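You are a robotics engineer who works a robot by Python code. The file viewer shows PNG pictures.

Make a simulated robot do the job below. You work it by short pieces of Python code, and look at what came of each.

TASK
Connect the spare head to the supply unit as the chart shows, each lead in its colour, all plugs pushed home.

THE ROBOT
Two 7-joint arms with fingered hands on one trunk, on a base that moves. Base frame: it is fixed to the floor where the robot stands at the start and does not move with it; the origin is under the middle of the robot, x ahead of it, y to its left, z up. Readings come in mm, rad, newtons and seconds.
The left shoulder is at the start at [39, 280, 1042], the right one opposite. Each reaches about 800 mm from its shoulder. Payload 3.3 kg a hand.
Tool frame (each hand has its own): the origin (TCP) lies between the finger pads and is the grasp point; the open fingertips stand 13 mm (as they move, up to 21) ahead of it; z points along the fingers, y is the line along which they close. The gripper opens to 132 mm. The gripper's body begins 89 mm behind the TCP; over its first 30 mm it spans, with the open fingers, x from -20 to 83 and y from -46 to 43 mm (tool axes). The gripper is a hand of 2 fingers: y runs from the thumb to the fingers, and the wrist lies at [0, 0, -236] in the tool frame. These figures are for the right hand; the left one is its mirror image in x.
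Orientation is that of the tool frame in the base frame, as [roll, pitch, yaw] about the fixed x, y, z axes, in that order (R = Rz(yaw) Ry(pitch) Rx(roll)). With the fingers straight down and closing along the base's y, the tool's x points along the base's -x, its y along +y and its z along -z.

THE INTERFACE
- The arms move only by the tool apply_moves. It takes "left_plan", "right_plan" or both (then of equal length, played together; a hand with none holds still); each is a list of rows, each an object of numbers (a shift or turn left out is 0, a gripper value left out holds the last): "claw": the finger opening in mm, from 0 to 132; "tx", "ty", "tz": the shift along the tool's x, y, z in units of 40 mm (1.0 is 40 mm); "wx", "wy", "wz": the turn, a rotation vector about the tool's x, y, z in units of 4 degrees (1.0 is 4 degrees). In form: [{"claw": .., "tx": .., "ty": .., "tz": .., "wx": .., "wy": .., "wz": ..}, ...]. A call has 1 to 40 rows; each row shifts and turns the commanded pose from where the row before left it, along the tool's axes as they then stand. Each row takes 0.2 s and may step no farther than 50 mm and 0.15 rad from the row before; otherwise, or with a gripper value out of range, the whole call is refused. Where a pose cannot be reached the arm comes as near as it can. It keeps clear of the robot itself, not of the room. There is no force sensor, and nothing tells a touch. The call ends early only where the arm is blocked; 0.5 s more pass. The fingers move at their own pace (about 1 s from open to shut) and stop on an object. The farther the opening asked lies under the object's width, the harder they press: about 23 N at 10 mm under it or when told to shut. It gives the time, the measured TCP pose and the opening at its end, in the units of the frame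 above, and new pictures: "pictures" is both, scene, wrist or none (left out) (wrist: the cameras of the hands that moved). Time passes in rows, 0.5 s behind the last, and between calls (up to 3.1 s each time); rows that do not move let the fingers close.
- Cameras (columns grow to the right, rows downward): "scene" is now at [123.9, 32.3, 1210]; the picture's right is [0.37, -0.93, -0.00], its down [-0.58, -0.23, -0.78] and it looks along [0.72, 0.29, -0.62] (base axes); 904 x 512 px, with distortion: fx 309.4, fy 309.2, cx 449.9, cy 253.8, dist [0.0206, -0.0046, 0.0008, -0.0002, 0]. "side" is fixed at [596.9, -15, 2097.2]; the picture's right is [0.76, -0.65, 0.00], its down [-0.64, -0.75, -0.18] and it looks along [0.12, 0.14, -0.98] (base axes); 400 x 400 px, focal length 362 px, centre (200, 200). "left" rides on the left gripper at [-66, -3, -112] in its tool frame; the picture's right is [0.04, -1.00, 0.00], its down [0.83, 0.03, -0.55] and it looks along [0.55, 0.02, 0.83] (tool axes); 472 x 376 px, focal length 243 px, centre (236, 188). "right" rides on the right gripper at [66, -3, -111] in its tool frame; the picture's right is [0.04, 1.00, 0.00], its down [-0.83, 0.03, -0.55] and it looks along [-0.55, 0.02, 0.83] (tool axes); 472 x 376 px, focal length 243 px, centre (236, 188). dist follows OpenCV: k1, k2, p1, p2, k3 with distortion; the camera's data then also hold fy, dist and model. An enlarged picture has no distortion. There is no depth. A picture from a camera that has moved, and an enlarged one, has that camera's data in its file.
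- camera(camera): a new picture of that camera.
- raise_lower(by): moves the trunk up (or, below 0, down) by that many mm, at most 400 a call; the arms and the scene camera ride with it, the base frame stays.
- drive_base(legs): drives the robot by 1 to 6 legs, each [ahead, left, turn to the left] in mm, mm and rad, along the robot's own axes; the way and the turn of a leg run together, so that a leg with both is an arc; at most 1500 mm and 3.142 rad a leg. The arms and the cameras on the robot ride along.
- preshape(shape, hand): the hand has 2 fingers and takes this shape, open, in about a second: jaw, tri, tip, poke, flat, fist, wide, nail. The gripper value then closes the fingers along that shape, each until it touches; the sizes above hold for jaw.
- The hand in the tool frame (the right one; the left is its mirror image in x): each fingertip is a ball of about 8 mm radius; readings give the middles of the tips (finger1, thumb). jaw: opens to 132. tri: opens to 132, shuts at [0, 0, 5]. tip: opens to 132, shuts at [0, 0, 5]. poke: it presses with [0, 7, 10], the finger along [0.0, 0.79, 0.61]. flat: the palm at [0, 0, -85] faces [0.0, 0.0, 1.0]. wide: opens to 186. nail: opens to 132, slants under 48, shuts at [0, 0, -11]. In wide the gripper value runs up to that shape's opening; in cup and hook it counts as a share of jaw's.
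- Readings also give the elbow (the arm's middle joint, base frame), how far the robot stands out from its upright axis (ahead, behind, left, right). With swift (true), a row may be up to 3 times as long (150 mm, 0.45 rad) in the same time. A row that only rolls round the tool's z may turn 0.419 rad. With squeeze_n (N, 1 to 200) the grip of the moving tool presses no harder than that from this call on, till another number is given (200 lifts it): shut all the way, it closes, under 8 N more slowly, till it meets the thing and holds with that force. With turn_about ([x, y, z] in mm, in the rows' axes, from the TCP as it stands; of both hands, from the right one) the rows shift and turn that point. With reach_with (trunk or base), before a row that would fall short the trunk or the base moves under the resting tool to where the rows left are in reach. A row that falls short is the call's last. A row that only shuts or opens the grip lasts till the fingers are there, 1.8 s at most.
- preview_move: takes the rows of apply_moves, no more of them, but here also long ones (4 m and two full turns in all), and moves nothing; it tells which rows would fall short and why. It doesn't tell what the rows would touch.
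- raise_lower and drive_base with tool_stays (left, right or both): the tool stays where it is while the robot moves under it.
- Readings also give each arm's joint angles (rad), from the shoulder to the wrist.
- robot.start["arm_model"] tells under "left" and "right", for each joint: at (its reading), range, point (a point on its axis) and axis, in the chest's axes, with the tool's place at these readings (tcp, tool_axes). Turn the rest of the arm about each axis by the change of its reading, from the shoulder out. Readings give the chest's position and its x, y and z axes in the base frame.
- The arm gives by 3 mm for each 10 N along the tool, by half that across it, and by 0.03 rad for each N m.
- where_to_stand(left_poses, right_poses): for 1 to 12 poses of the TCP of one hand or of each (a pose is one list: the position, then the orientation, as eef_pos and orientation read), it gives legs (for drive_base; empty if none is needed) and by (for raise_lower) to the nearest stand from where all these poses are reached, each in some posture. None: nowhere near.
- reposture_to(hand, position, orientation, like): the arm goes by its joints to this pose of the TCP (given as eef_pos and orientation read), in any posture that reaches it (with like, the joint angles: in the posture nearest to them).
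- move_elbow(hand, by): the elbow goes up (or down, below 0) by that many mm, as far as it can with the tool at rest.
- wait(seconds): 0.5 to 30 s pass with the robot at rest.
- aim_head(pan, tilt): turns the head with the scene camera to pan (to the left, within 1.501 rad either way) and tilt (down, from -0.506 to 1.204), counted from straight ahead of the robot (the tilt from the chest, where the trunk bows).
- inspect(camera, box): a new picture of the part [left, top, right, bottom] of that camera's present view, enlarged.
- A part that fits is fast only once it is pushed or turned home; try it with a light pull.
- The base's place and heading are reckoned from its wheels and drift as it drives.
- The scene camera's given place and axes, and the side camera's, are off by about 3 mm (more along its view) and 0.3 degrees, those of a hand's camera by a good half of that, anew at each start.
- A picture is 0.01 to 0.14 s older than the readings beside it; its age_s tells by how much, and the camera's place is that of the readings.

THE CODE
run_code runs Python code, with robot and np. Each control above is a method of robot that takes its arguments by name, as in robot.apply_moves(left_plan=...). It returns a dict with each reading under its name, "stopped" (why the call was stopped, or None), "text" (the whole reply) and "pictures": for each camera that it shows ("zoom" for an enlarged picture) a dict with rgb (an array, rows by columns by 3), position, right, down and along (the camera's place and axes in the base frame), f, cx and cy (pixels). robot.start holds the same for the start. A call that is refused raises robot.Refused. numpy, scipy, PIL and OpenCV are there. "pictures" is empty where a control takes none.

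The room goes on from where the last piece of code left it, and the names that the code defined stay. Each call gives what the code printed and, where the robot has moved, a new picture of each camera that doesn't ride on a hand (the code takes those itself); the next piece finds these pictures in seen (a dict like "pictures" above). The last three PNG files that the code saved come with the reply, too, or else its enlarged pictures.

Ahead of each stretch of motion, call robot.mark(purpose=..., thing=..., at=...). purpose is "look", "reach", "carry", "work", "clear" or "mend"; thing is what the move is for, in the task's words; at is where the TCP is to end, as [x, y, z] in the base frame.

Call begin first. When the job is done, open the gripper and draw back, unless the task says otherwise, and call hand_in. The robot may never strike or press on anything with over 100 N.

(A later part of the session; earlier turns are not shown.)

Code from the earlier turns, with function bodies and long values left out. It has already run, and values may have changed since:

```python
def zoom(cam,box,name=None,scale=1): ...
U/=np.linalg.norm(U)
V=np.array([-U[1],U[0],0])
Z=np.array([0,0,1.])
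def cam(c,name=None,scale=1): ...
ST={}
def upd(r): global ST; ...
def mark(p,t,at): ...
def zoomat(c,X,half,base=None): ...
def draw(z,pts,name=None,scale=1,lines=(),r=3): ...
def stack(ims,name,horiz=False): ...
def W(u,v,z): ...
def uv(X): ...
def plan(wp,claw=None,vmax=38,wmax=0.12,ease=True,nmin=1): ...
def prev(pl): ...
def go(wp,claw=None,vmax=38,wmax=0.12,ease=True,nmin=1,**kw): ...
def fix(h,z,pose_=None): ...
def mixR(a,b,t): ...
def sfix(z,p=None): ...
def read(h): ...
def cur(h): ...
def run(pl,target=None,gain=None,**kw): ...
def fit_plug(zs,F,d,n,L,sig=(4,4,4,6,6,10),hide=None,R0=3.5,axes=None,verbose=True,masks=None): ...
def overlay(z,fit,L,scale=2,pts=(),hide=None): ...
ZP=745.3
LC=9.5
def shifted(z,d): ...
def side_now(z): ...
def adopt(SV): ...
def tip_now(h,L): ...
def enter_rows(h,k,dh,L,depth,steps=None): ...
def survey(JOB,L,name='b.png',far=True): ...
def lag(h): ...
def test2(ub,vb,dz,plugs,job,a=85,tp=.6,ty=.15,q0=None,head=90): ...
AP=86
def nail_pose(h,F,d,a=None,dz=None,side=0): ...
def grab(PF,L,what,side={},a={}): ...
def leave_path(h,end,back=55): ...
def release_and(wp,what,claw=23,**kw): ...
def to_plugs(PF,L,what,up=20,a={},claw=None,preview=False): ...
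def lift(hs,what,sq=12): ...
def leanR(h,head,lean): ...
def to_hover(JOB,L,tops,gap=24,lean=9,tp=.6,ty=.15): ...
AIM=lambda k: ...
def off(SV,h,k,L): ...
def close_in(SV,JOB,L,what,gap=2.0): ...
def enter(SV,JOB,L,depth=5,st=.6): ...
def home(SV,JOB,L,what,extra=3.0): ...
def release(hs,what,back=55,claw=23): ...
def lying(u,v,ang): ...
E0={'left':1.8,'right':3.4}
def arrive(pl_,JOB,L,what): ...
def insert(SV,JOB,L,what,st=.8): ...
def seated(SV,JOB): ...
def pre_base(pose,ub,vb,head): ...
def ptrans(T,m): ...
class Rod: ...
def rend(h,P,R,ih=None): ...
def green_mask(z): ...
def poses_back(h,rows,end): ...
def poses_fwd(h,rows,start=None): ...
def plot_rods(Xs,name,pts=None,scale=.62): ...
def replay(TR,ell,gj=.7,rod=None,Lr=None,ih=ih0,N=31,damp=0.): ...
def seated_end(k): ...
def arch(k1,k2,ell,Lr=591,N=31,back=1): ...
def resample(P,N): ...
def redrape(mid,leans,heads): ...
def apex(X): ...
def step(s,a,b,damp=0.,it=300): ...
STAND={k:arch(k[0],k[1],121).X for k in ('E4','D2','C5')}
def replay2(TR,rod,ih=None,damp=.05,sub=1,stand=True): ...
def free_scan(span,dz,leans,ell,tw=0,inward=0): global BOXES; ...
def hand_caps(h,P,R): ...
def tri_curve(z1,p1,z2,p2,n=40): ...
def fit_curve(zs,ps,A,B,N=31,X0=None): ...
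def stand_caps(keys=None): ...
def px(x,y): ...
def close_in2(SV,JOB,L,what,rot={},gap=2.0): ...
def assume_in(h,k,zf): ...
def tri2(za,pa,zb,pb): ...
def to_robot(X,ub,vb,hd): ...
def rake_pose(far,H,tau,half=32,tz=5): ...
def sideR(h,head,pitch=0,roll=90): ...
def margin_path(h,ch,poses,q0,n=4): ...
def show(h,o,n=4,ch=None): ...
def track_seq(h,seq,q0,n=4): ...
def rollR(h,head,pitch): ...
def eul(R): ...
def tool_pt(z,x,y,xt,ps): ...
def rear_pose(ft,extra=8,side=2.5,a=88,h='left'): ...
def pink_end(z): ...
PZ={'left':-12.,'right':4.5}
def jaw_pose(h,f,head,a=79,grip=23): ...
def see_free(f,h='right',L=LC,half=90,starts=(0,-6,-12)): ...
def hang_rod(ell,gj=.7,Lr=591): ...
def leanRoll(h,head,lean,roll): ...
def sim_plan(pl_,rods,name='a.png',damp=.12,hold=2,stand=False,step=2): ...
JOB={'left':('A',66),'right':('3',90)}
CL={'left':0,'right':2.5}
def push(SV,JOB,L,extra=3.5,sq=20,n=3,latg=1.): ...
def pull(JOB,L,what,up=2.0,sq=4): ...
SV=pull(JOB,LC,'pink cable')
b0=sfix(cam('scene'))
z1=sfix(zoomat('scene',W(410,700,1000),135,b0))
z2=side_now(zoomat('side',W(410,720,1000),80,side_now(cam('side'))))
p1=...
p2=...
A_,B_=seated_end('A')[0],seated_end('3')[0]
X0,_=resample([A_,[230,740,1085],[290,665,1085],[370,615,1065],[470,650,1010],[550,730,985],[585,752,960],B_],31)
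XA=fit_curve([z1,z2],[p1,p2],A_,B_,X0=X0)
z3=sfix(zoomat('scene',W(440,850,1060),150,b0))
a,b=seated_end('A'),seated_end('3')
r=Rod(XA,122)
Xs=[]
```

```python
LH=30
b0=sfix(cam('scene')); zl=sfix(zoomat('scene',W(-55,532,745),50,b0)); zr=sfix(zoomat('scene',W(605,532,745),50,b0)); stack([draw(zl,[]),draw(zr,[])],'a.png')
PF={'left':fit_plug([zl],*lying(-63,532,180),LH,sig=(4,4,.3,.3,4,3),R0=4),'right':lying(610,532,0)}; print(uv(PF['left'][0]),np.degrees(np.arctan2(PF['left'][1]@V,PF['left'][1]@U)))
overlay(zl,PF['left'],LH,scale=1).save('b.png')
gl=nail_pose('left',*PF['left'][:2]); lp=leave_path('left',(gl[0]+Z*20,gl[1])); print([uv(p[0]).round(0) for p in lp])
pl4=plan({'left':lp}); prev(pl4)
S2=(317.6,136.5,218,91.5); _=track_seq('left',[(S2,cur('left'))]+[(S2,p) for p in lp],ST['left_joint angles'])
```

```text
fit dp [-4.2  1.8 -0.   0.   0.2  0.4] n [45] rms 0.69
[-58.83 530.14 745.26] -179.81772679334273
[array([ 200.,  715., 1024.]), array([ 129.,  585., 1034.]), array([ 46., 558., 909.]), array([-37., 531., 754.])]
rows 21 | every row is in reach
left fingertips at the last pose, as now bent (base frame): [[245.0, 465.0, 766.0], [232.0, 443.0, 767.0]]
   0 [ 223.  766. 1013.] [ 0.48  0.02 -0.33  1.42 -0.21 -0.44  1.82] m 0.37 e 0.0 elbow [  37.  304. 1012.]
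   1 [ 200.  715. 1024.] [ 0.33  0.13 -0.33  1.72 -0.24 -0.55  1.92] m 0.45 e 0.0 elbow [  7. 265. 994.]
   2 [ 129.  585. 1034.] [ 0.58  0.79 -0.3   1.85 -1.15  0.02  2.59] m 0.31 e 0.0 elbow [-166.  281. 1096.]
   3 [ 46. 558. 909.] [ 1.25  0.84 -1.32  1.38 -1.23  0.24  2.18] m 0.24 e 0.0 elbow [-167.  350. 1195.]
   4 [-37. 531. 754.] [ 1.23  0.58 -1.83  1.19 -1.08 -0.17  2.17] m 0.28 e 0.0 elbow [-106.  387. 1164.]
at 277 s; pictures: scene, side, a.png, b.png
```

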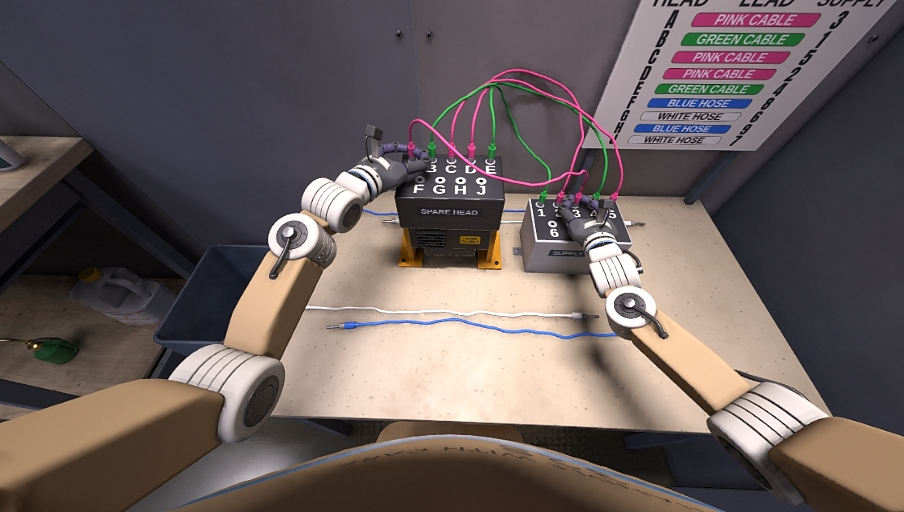

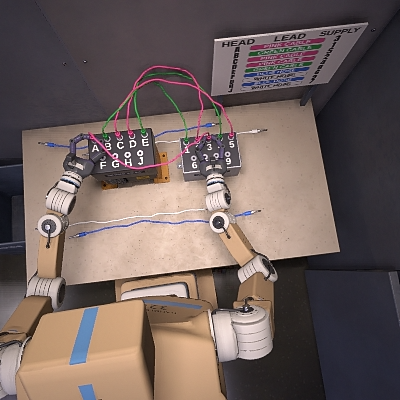

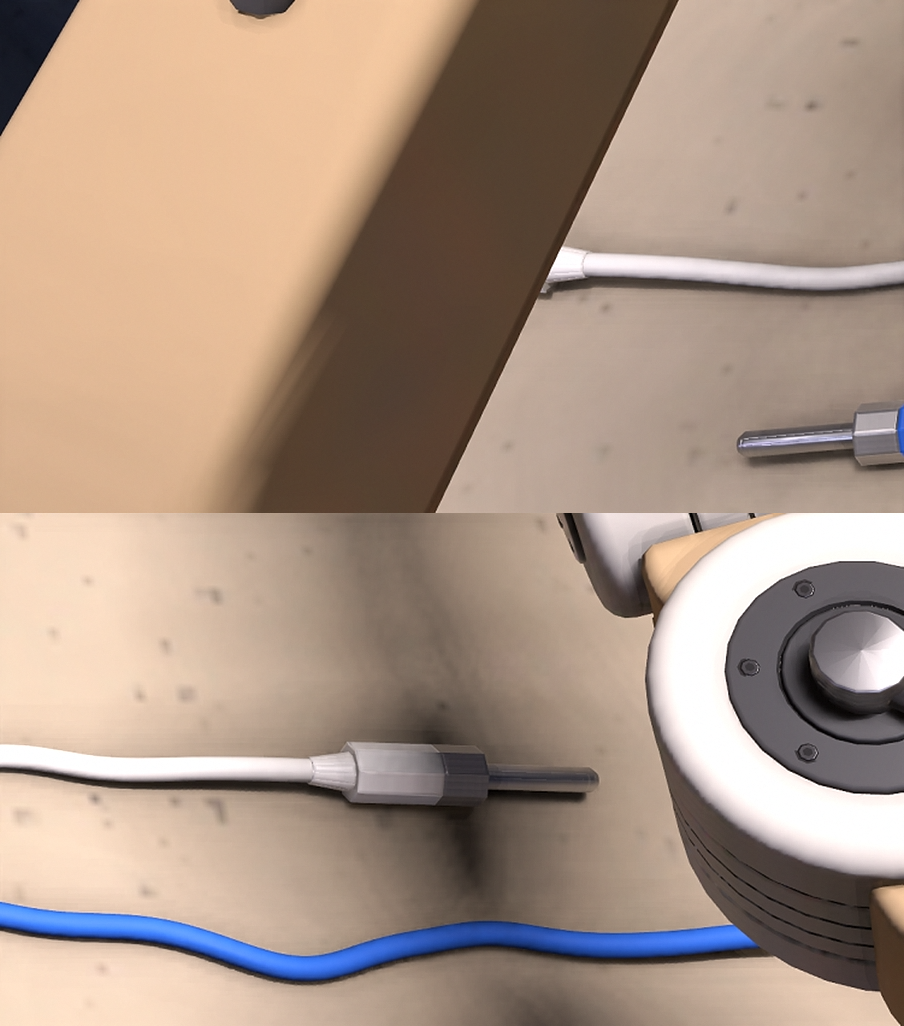

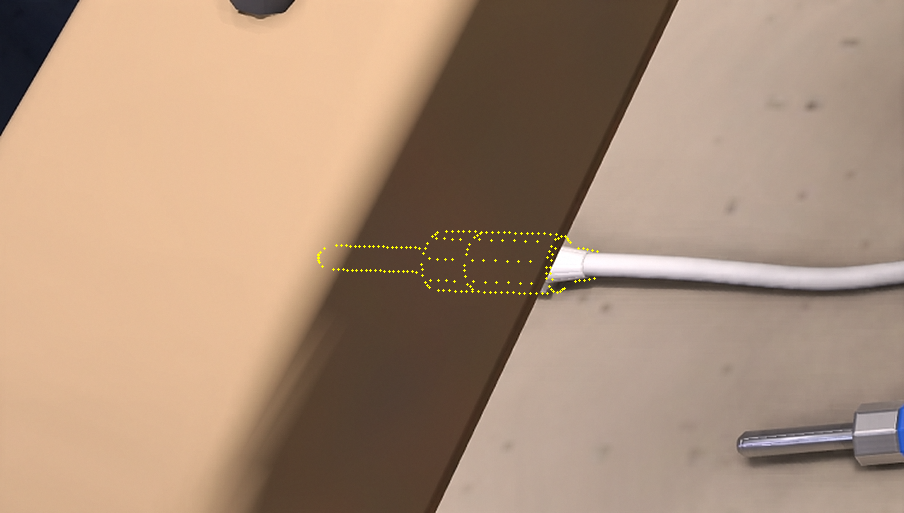

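```python
import inspect as _i
from PIL import Image
s=cam('scene'); Image.fromarray(s['rgb']).resize((1808,1024)).save('a.png')
l=cam('left'); r_=cam('right')
Image.fromarray(np.hstack([l['rgb'],r_['rgb']])).resize((1888,752)).save('b.png')
sd=robot.inspect(camera='side',box=[100,40,400,340]) ; Image.fromarray(sd['pictures']['zoom']['rgb']).save('c.png')
for h in ['left','right']: print(h,uv(read(h)[0]),uv(cur(h)[0]),ST[h+'_joint angles'],ST[h+'_grip_width'])
print(PF, AP)
```

```text
left [ 223.    763.51 1012.5 ] [ 222.85  765.56 1012.5 ] [0.454, -0.044, -0.234, 1.438, -0.26, -0.476, 1.745] 8.4
right [590.81 752.4  891.6 ] [590.47 752.44 892.2 ] [0.319, 0.328, -0.606, 1.285, 0.421, -0.208, 2.058] 12.5
{'left': (array([219.24, 467.03, 745.26]), array([-0.87,  0.5 , -0.  ]), array([0.  , 0.01, 1.  ])), 'right': (array([797.71, 131.31, 745.3 ]), array([ 0.86, -0.5 ,  0.  ]), array([0., 0., 1.]))} 86
at 277 s; pictures: a.png, b.png, c.png
```

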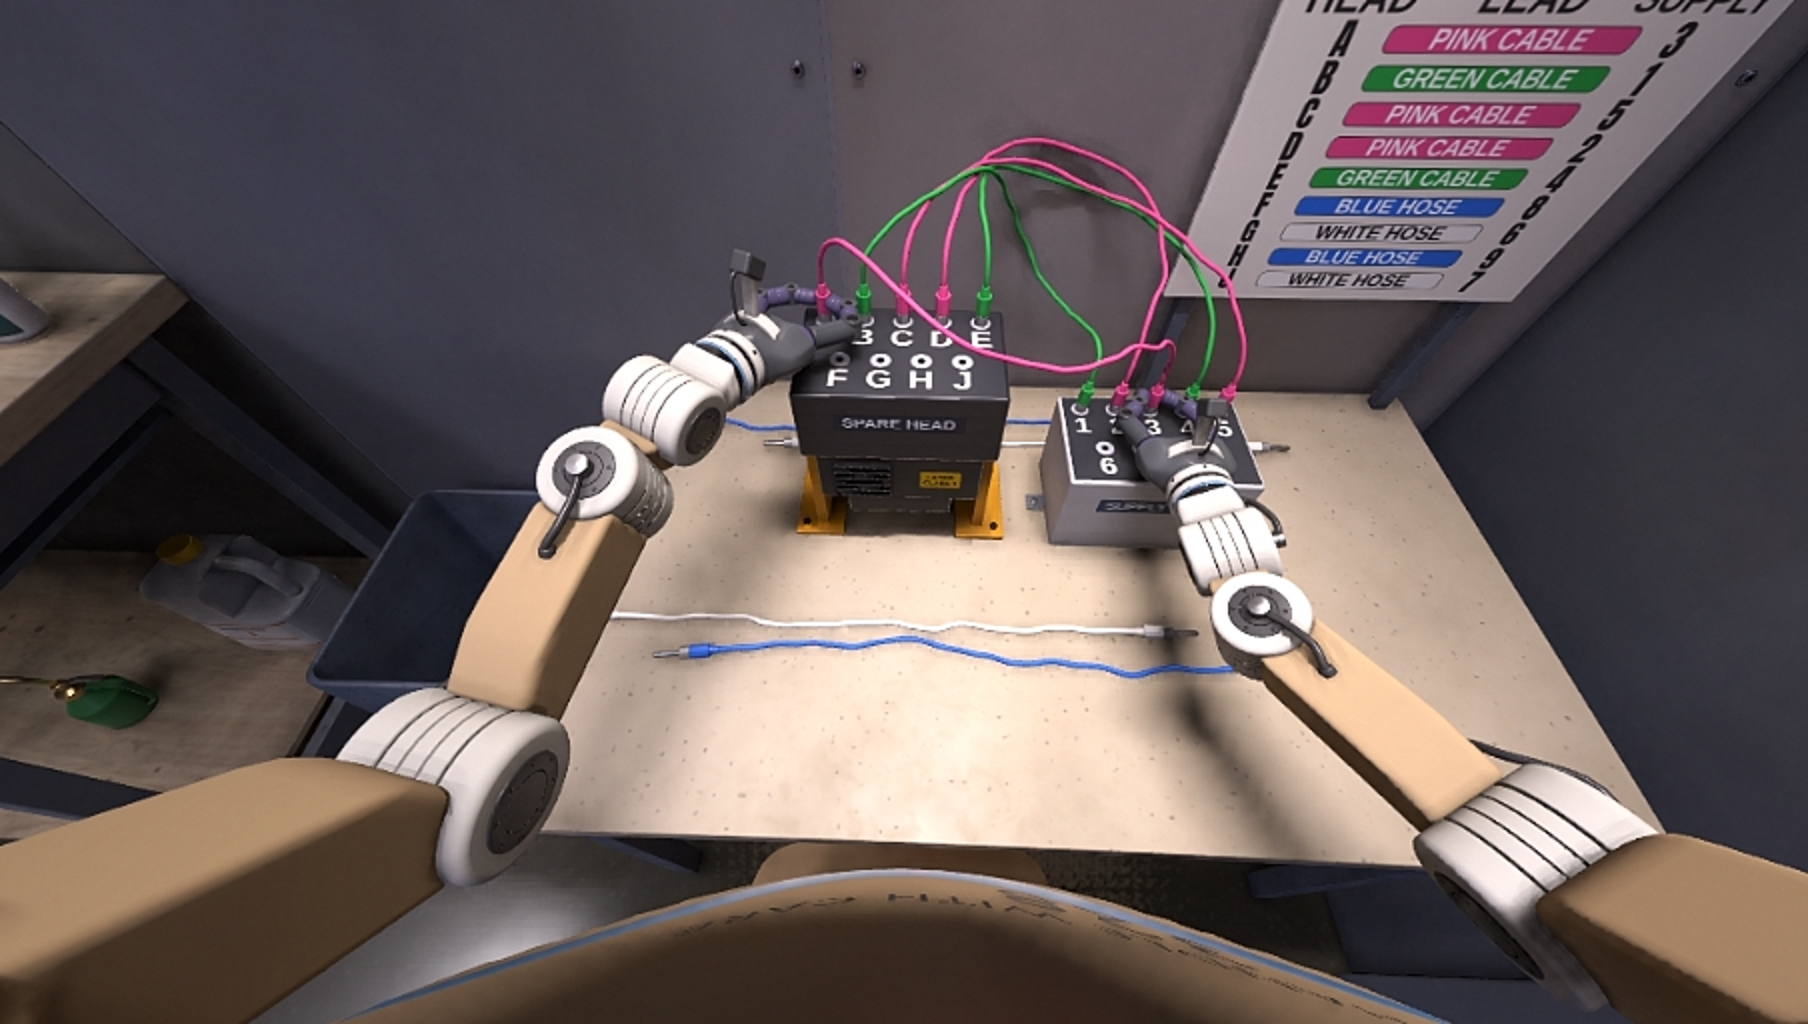

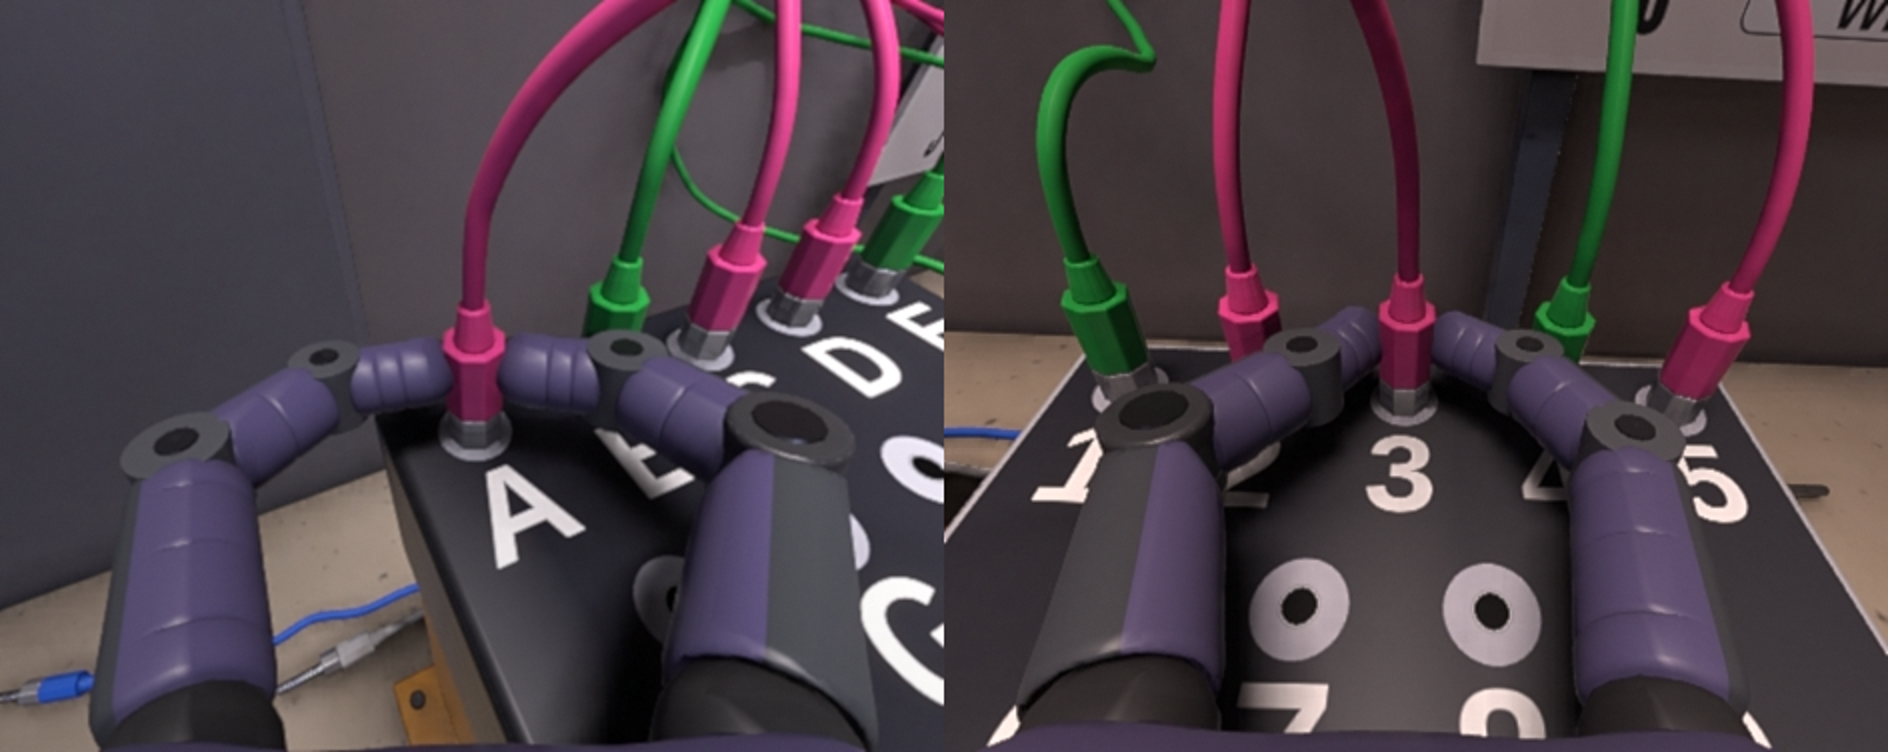

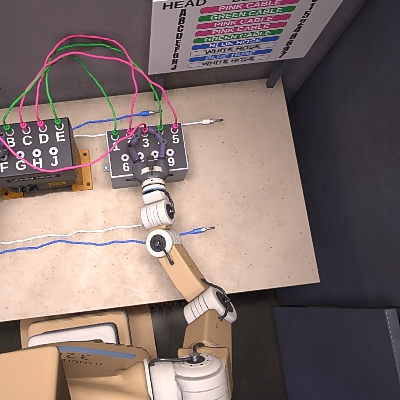

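```python
PF={'left':lying(-62,531,180),'right':lying(610,532,-2)}
gl=nail_pose('left',*PF['left'][:2]); print(uv(gl[0]))
wl=leave_path('left',(gl[0]+Z*24,gl[1]))
P,R=cur('right'); Rp=rollR('right',105,-10)
wr=[(P-V*55+Z*12,R),(W(585,625,925),mixR(R,Rp,.15)),(W(520,575,985),mixR(R,Rp,.65)),(W(452,590,1024),Rp)]
pl_=release_and({'left':wl,'right':wr},'pink cable',claw=23,vmax=34)
prev(pl_)
print([uv(w[0]).round() for w in wl])
```

```text
[-39.84 531.5  734.13]
rows 23 | every row is in reach
left fingertips at the last pose, as now bent (base frame): [[243.0, 467.0, 770.0], [230.0, 446.0, 771.0]]
right fingertips at the last pose, as now bent (base frame): [[690.0, 263.0, 1036.0], [691.0, 267.0, 1011.0]]
[array([ 200.,  715., 1024.]), array([ 128.,  585., 1034.]), array([ 44., 558., 911.]), array([-40., 532., 758.])]
at 277 s; pictures: scene, side
```

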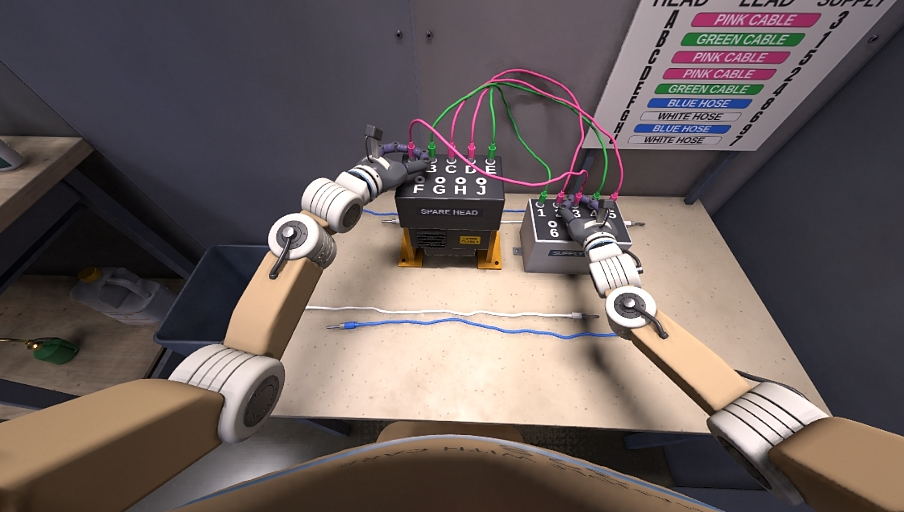

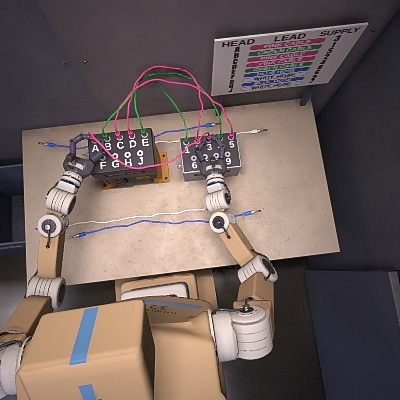

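```python
release(['left','right'],'pink cable',claw=22.5)
wl=leave_path('left',(gl[0]+Z*24,gl[1]),back=0)[1:]
P,R=cur('right')
wr=[(W(585,625,925),mixR(R,Rp,.15)),(W(520,575,985),mixR(R,Rp,.65)),(W(452,590,1024),Rp)]
mark('reach','white hose',gl[0])
run(plan({'left':wl,'right':wr},vmax=34))
mark('mend','pink cable',W(440,865,1090))
upd(robot.preshape(shape='nail',hand='right'))
PZ['right']=-12.; CL['right']=0; E0['right']=3.4
print(ST['right_grip_width'],ST['left_grip_width'])
Image.fromarray(cam('right')['rgb']).resize((944,752)).save('b.png')
```

```text
left read [ 199.7  715.2 1025.2] lag [-0.5 -0.3  0.7] rot [-0.1 -0.   0. ] grip 22.6 q [ 0.3   0.03 -0.21  1.73 -0.33 -0.59  1.83]
right read [589.2 698.5 905.5] lag [-1.5  1.1  1.3] rot [ 0.  -0.3 -0.1] grip 22.2 q [ 0.16  0.41 -0.64  1.57  0.52 -0.3   2.  ]
left read [-36.9 530.9 757.3] lag [ 2.9 -0.6 -0.8] rot [-0.2  0.  -0. ] grip 22.9 q [ 1.18  0.6  -1.7   1.18 -1.15 -0.23  2.11]
right read [ 453.1  588.4 1024.3] lag [ 1.1 -1.6  0.3] rot [ 0.2 -0.   0.1] grip 22.2 q [ 0.1   0.47 -1.06  1.97  0.87 -0.06  0.18]
131.2 22.9
at 286 s; pictures: scene, side, b.png
```

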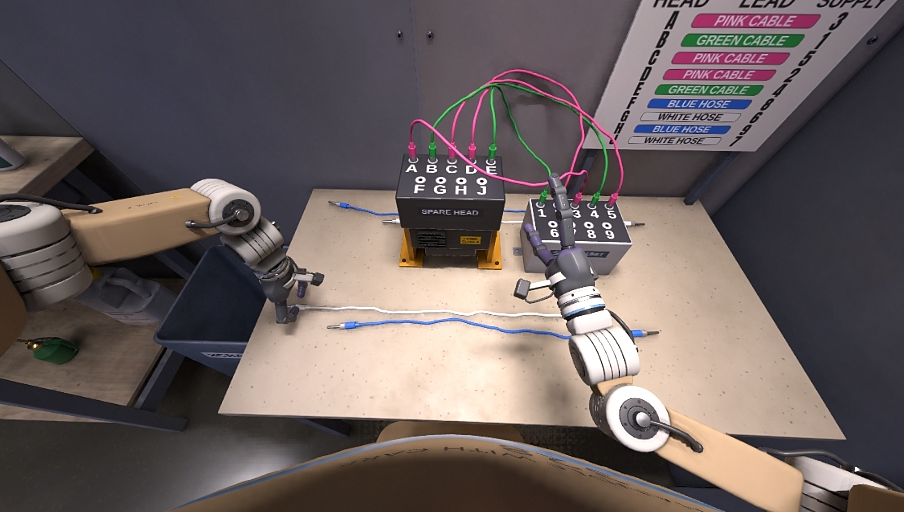

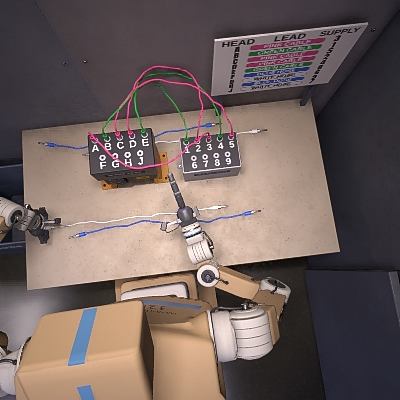

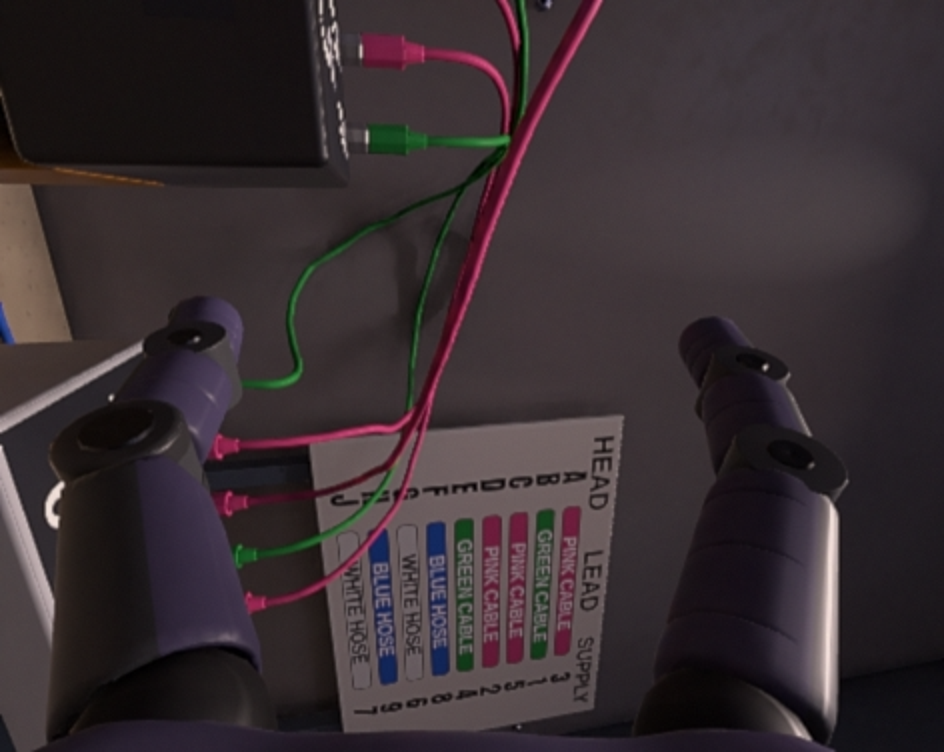

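```python
arc=[(440,640,1036),(440,668,1080),(440,708,1120),(440,757,1136),(440,810,1128),(440,858,1106)]
pl_=plan({'right':[(W(*p),rollR('right',105,pt)) for p,pt in zip(arc,(-12,-18,-18,-12,-6,0))]},vmax=22)
pl_['right_plan']=[{'claw':2}]+pl_['right_plan']
prev(pl_)
```

```text
rows 18 | every row is in reach
right fingertips at the last pose, as now bent (base frame): [[816.0, 504.0, 1177.0], [816.0, 504.0, 1032.0]]
at 286 s; pictures: scene, side
```

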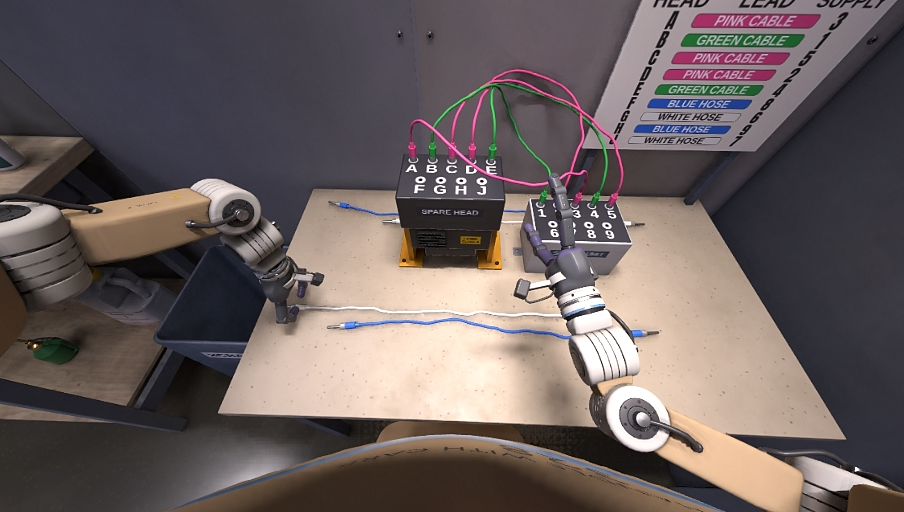

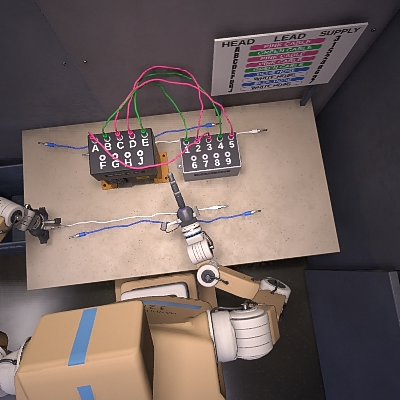

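```python
mark('mend','pink cable',W(*arc[-1]))
run(pl_,squeeze_n=10)
Image.fromarray(cam('right')['rgb']).resize((944,752)).save('b.png')
zoom('scene',[370,40,660,230],'a.png'); z_=zoom('side',[70,50,250,230],'c.png')
```

```text
right read [ 441.3  857.1 1105. ] lag [ 1.3 -0.9 -1. ] rot [-0.1  0.2 -0.4] grip 0.0 q [ 0.87  0.22 -0.81  1.18  0.21 -0.34  0.65]
at 294 s; pictures: scene, side, b.png, a.png, c.png
```

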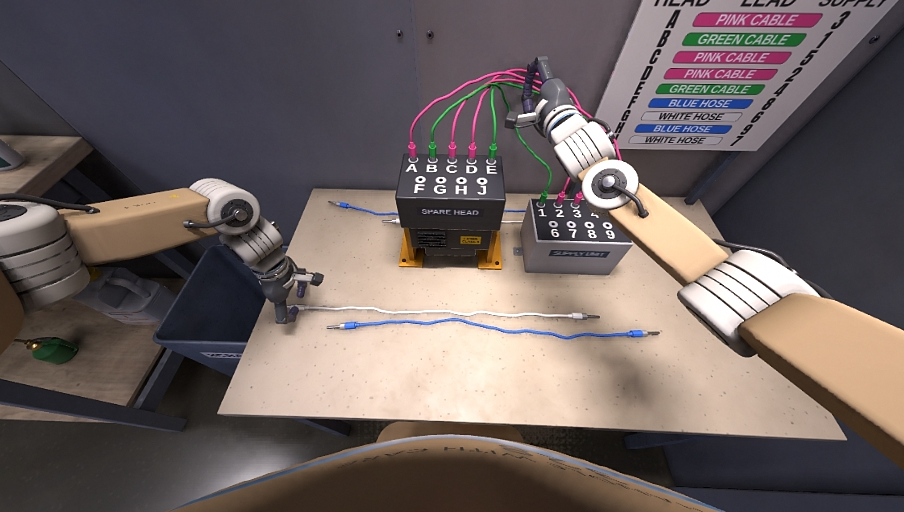

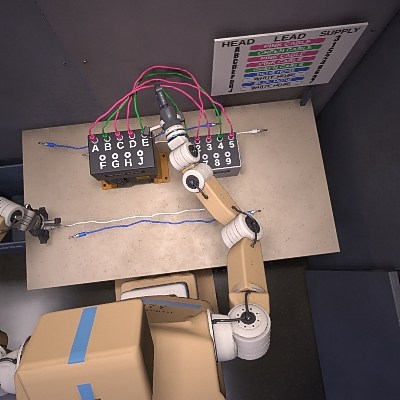

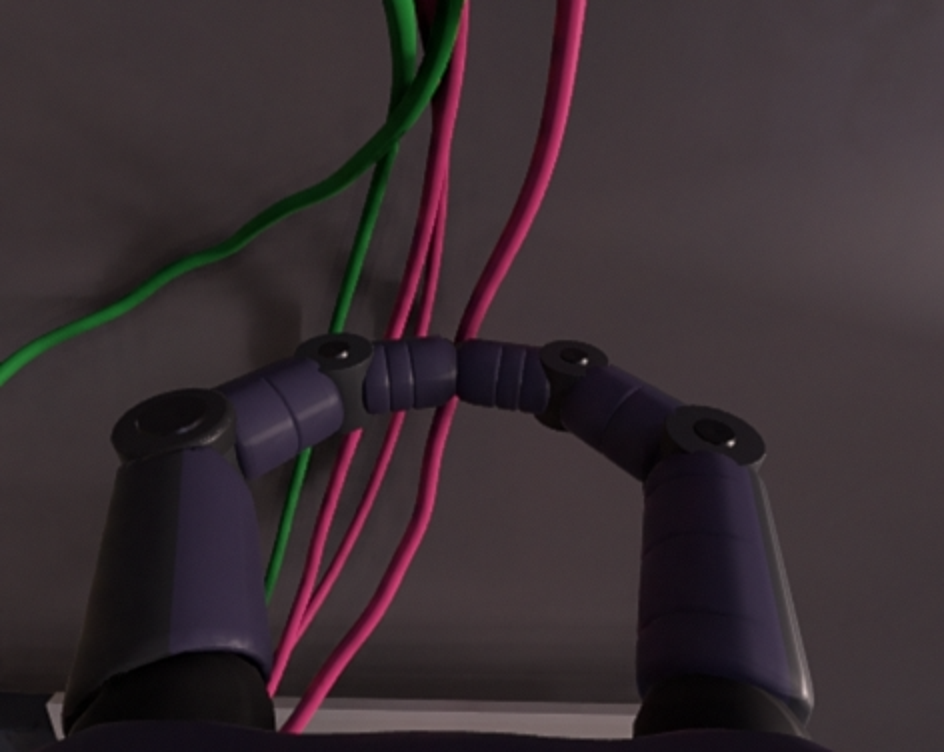

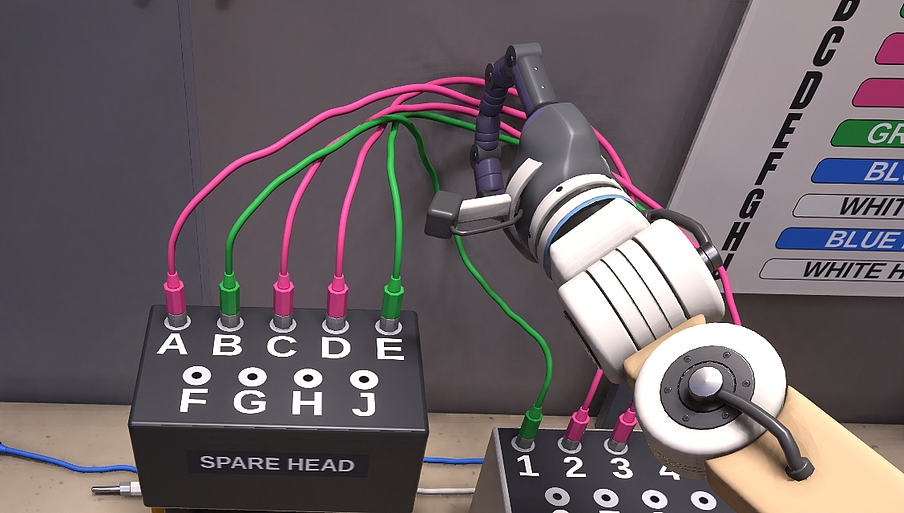

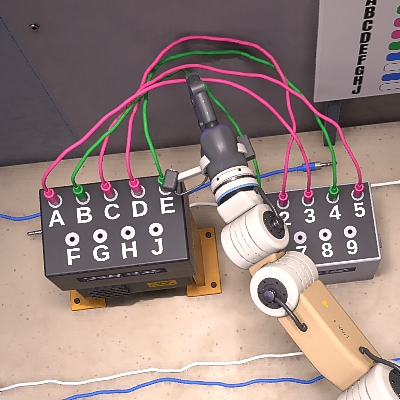

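```python
mark('mend','pink cable',W(440,878,1066))
go({'right':[(W(440,872,1088),rollR('right',105,3)),(W(440,878,1064),rollR('right',105,6))]},vmax=14)
z1=cam('right')
mark('clear','pink cable',W(465,740,1100))
go({'right':[(W(446,835,1080),rollR('right',105,5)),(W(465,740,1100),rollR('right',105,3))]},vmax=26)
Image.fromarray(np.hstack([z1['rgb'],cam('right')['rgb']])).resize((1888,752)).save('b.png')
zoom('scene',[370,40,660,230],'a.png'); z_=zoom('side',[70,50,250,230],'c.png')
```

```text
right read [ 439.3  876.9 1064.3] lag [-0.7 -1.1  0.3] rot [ 0.3 -0.2  0.2] grip 0.0 q [ 0.92  0.17 -0.8   0.98  0.13 -0.29  0.67]
right read [ 461.8  739.3 1099.6] lag [-3.2 -0.7 -0.4] rot [-0.2 -0.2  0.1] grip 0.0 q [ 0.58  0.47 -0.82  1.84  0.34 -0.67  0.54]
at 299 s; pictures: scene, side, b.png, a.png, c.png
```

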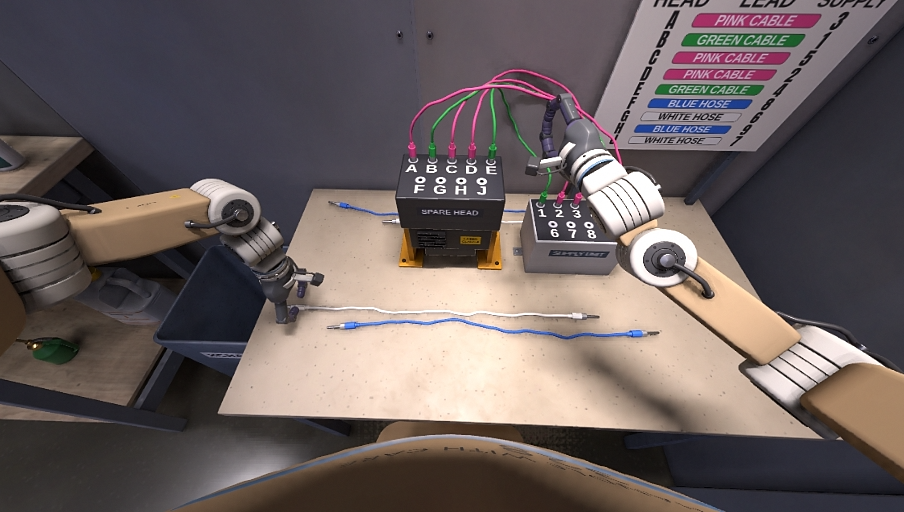

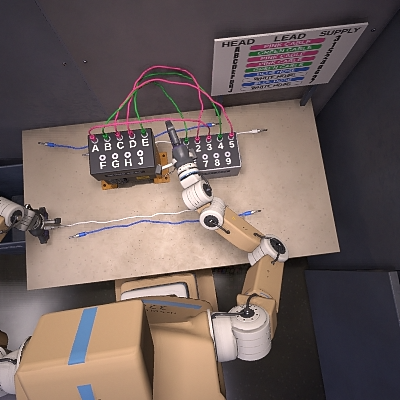

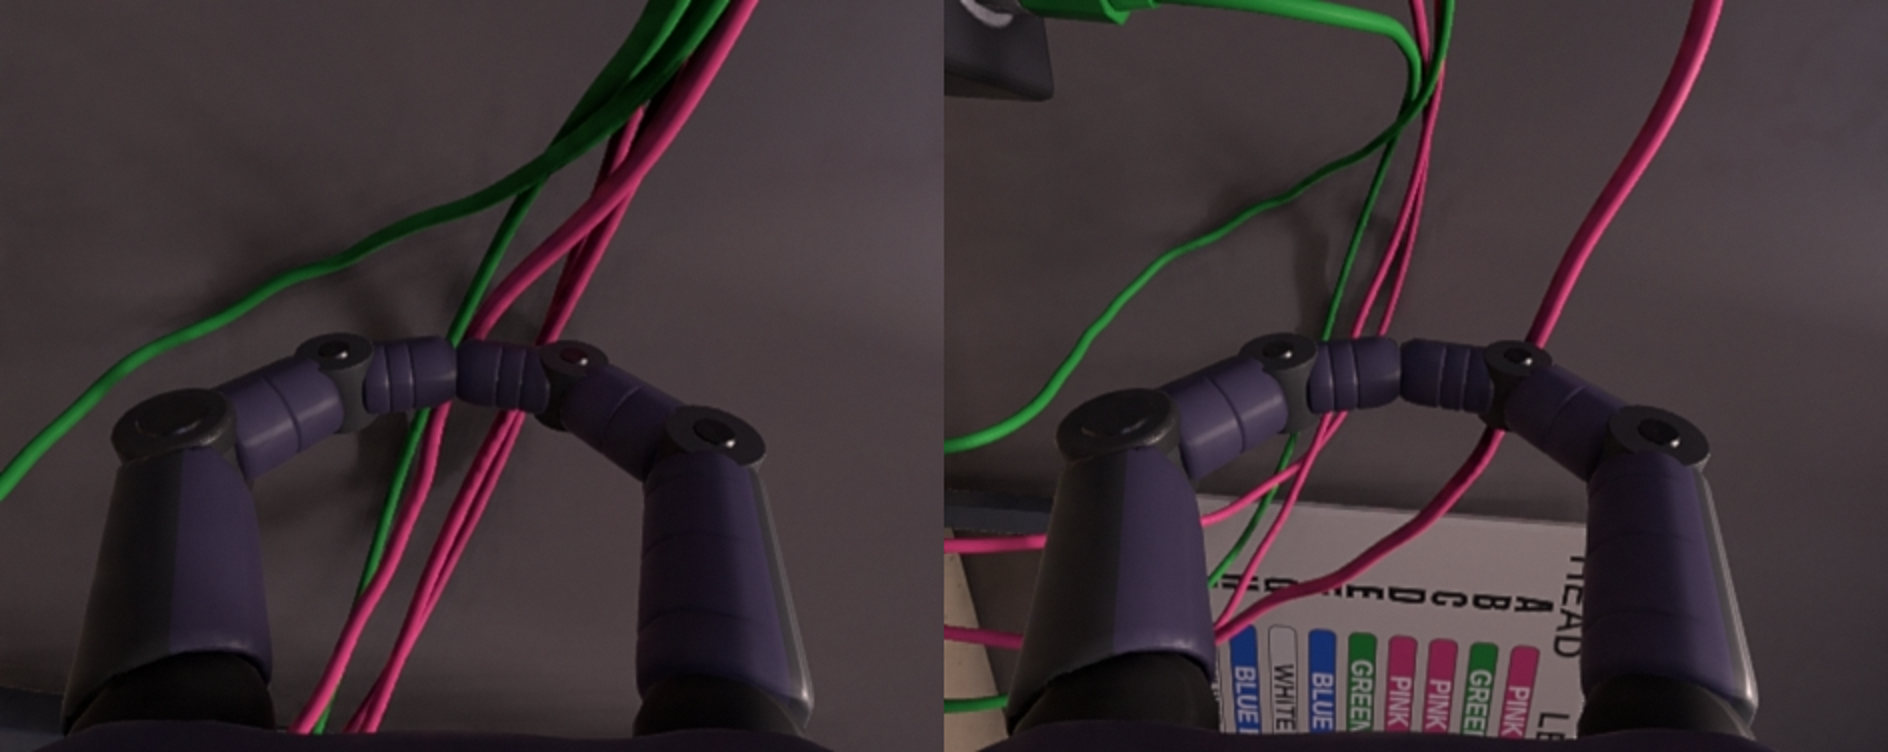

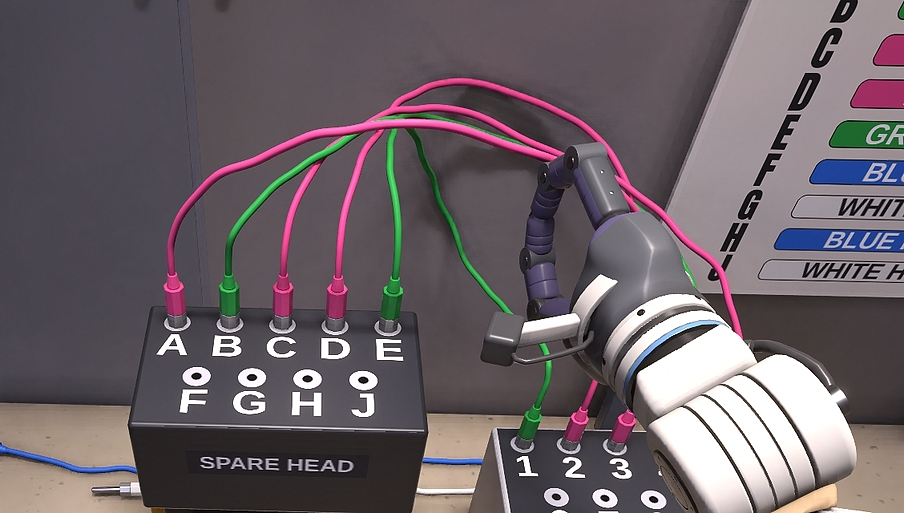

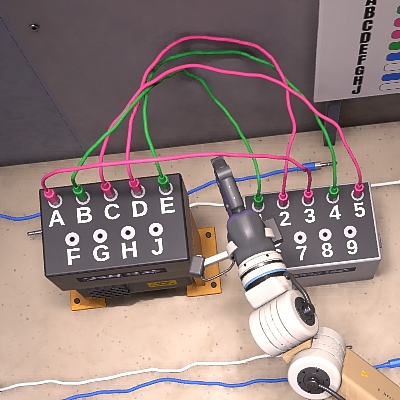

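```python
b=fix('right',cam('right'),read('right'))
zr1=fix('right',zoom('right',[230,120,350,216],'a.png'),read('right'))
zs1=side_now(zoom('side',[150,105,190,145],'b.png',2))
zc1=sfix(zoom('scene',[520,75,600,120],'c.png'))
```

```text
at 299 s; pictures: a.png, b.png, c.png
```

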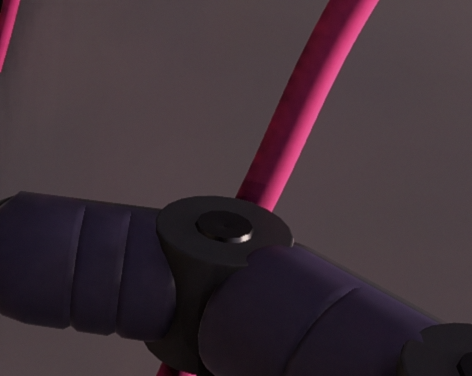

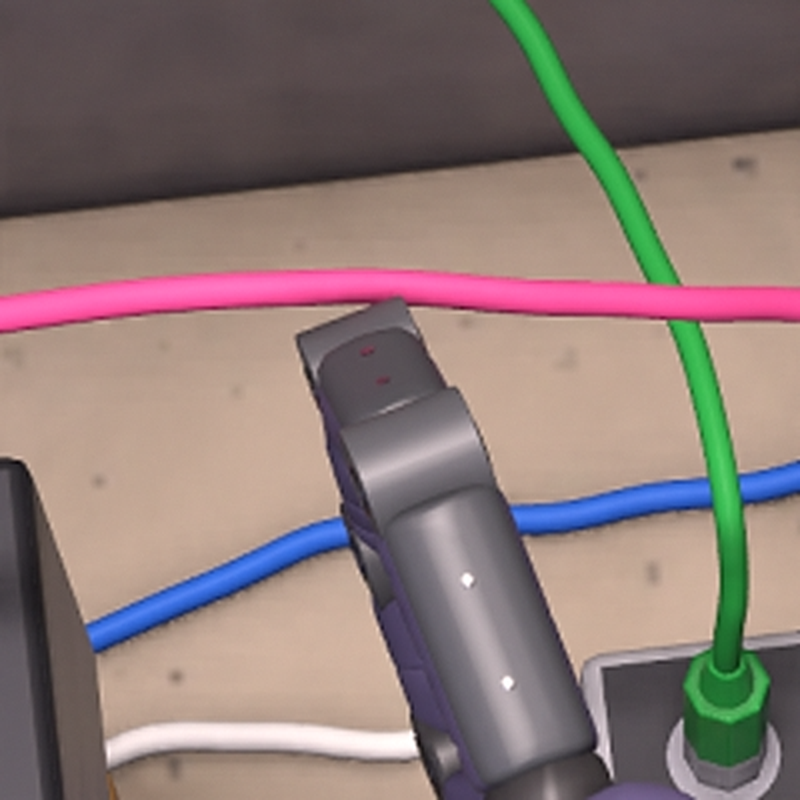

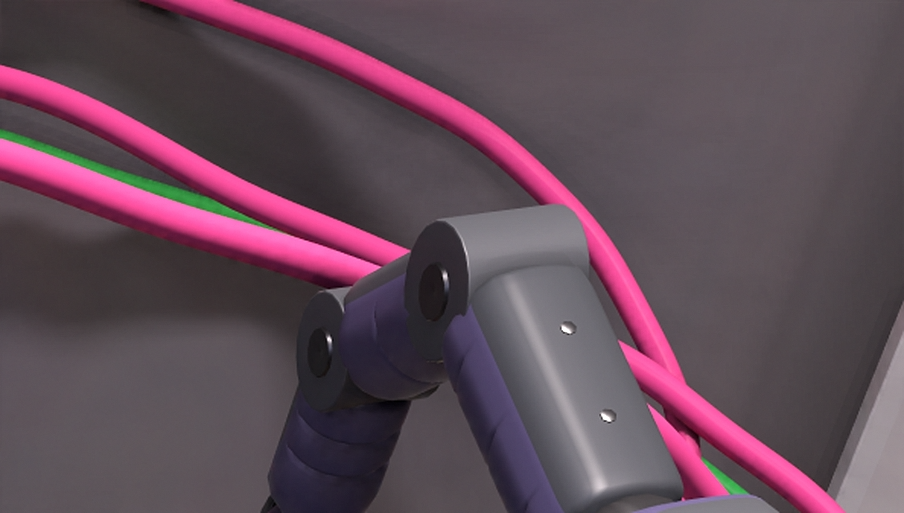

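```python
b0=sfix(cam('scene'))
zr=sfix(zoomat('scene',W(600,532,ZP),32,b0))
ftr=fit_plug([zr],*PF['right'],LH,sig=(6,6,.3,.3,4,3),R0=5); ftr=fit_plug([zr],*ftr,LH,sig=(3,3,.3,.3,4,3),R0=2.5)
print(uv(ftr[0]),np.degrees(np.arctan2(ftr[1]@V,ftr[1]@U)))
overlay(zr,ftr,LH).save('a.png')
bl=fix('left',cam('left')); zl=fix('left',zoomat('left',W(-55,531,ZP),110,bl))
overlay(zl,PF['left'],LH).save('b.png')
```

```text
fit dp [ 1.2 -2.1 -0.  -0.   2.   0.8] n [179] rms 0.54
fit dp [ 0.   0.  -0.  -0.  -0.   0.1] n [178] rms 0.53
[611.12 530.6  745.29] -0.030482998571399852
at 299 s; pictures: a.png, b.png
```

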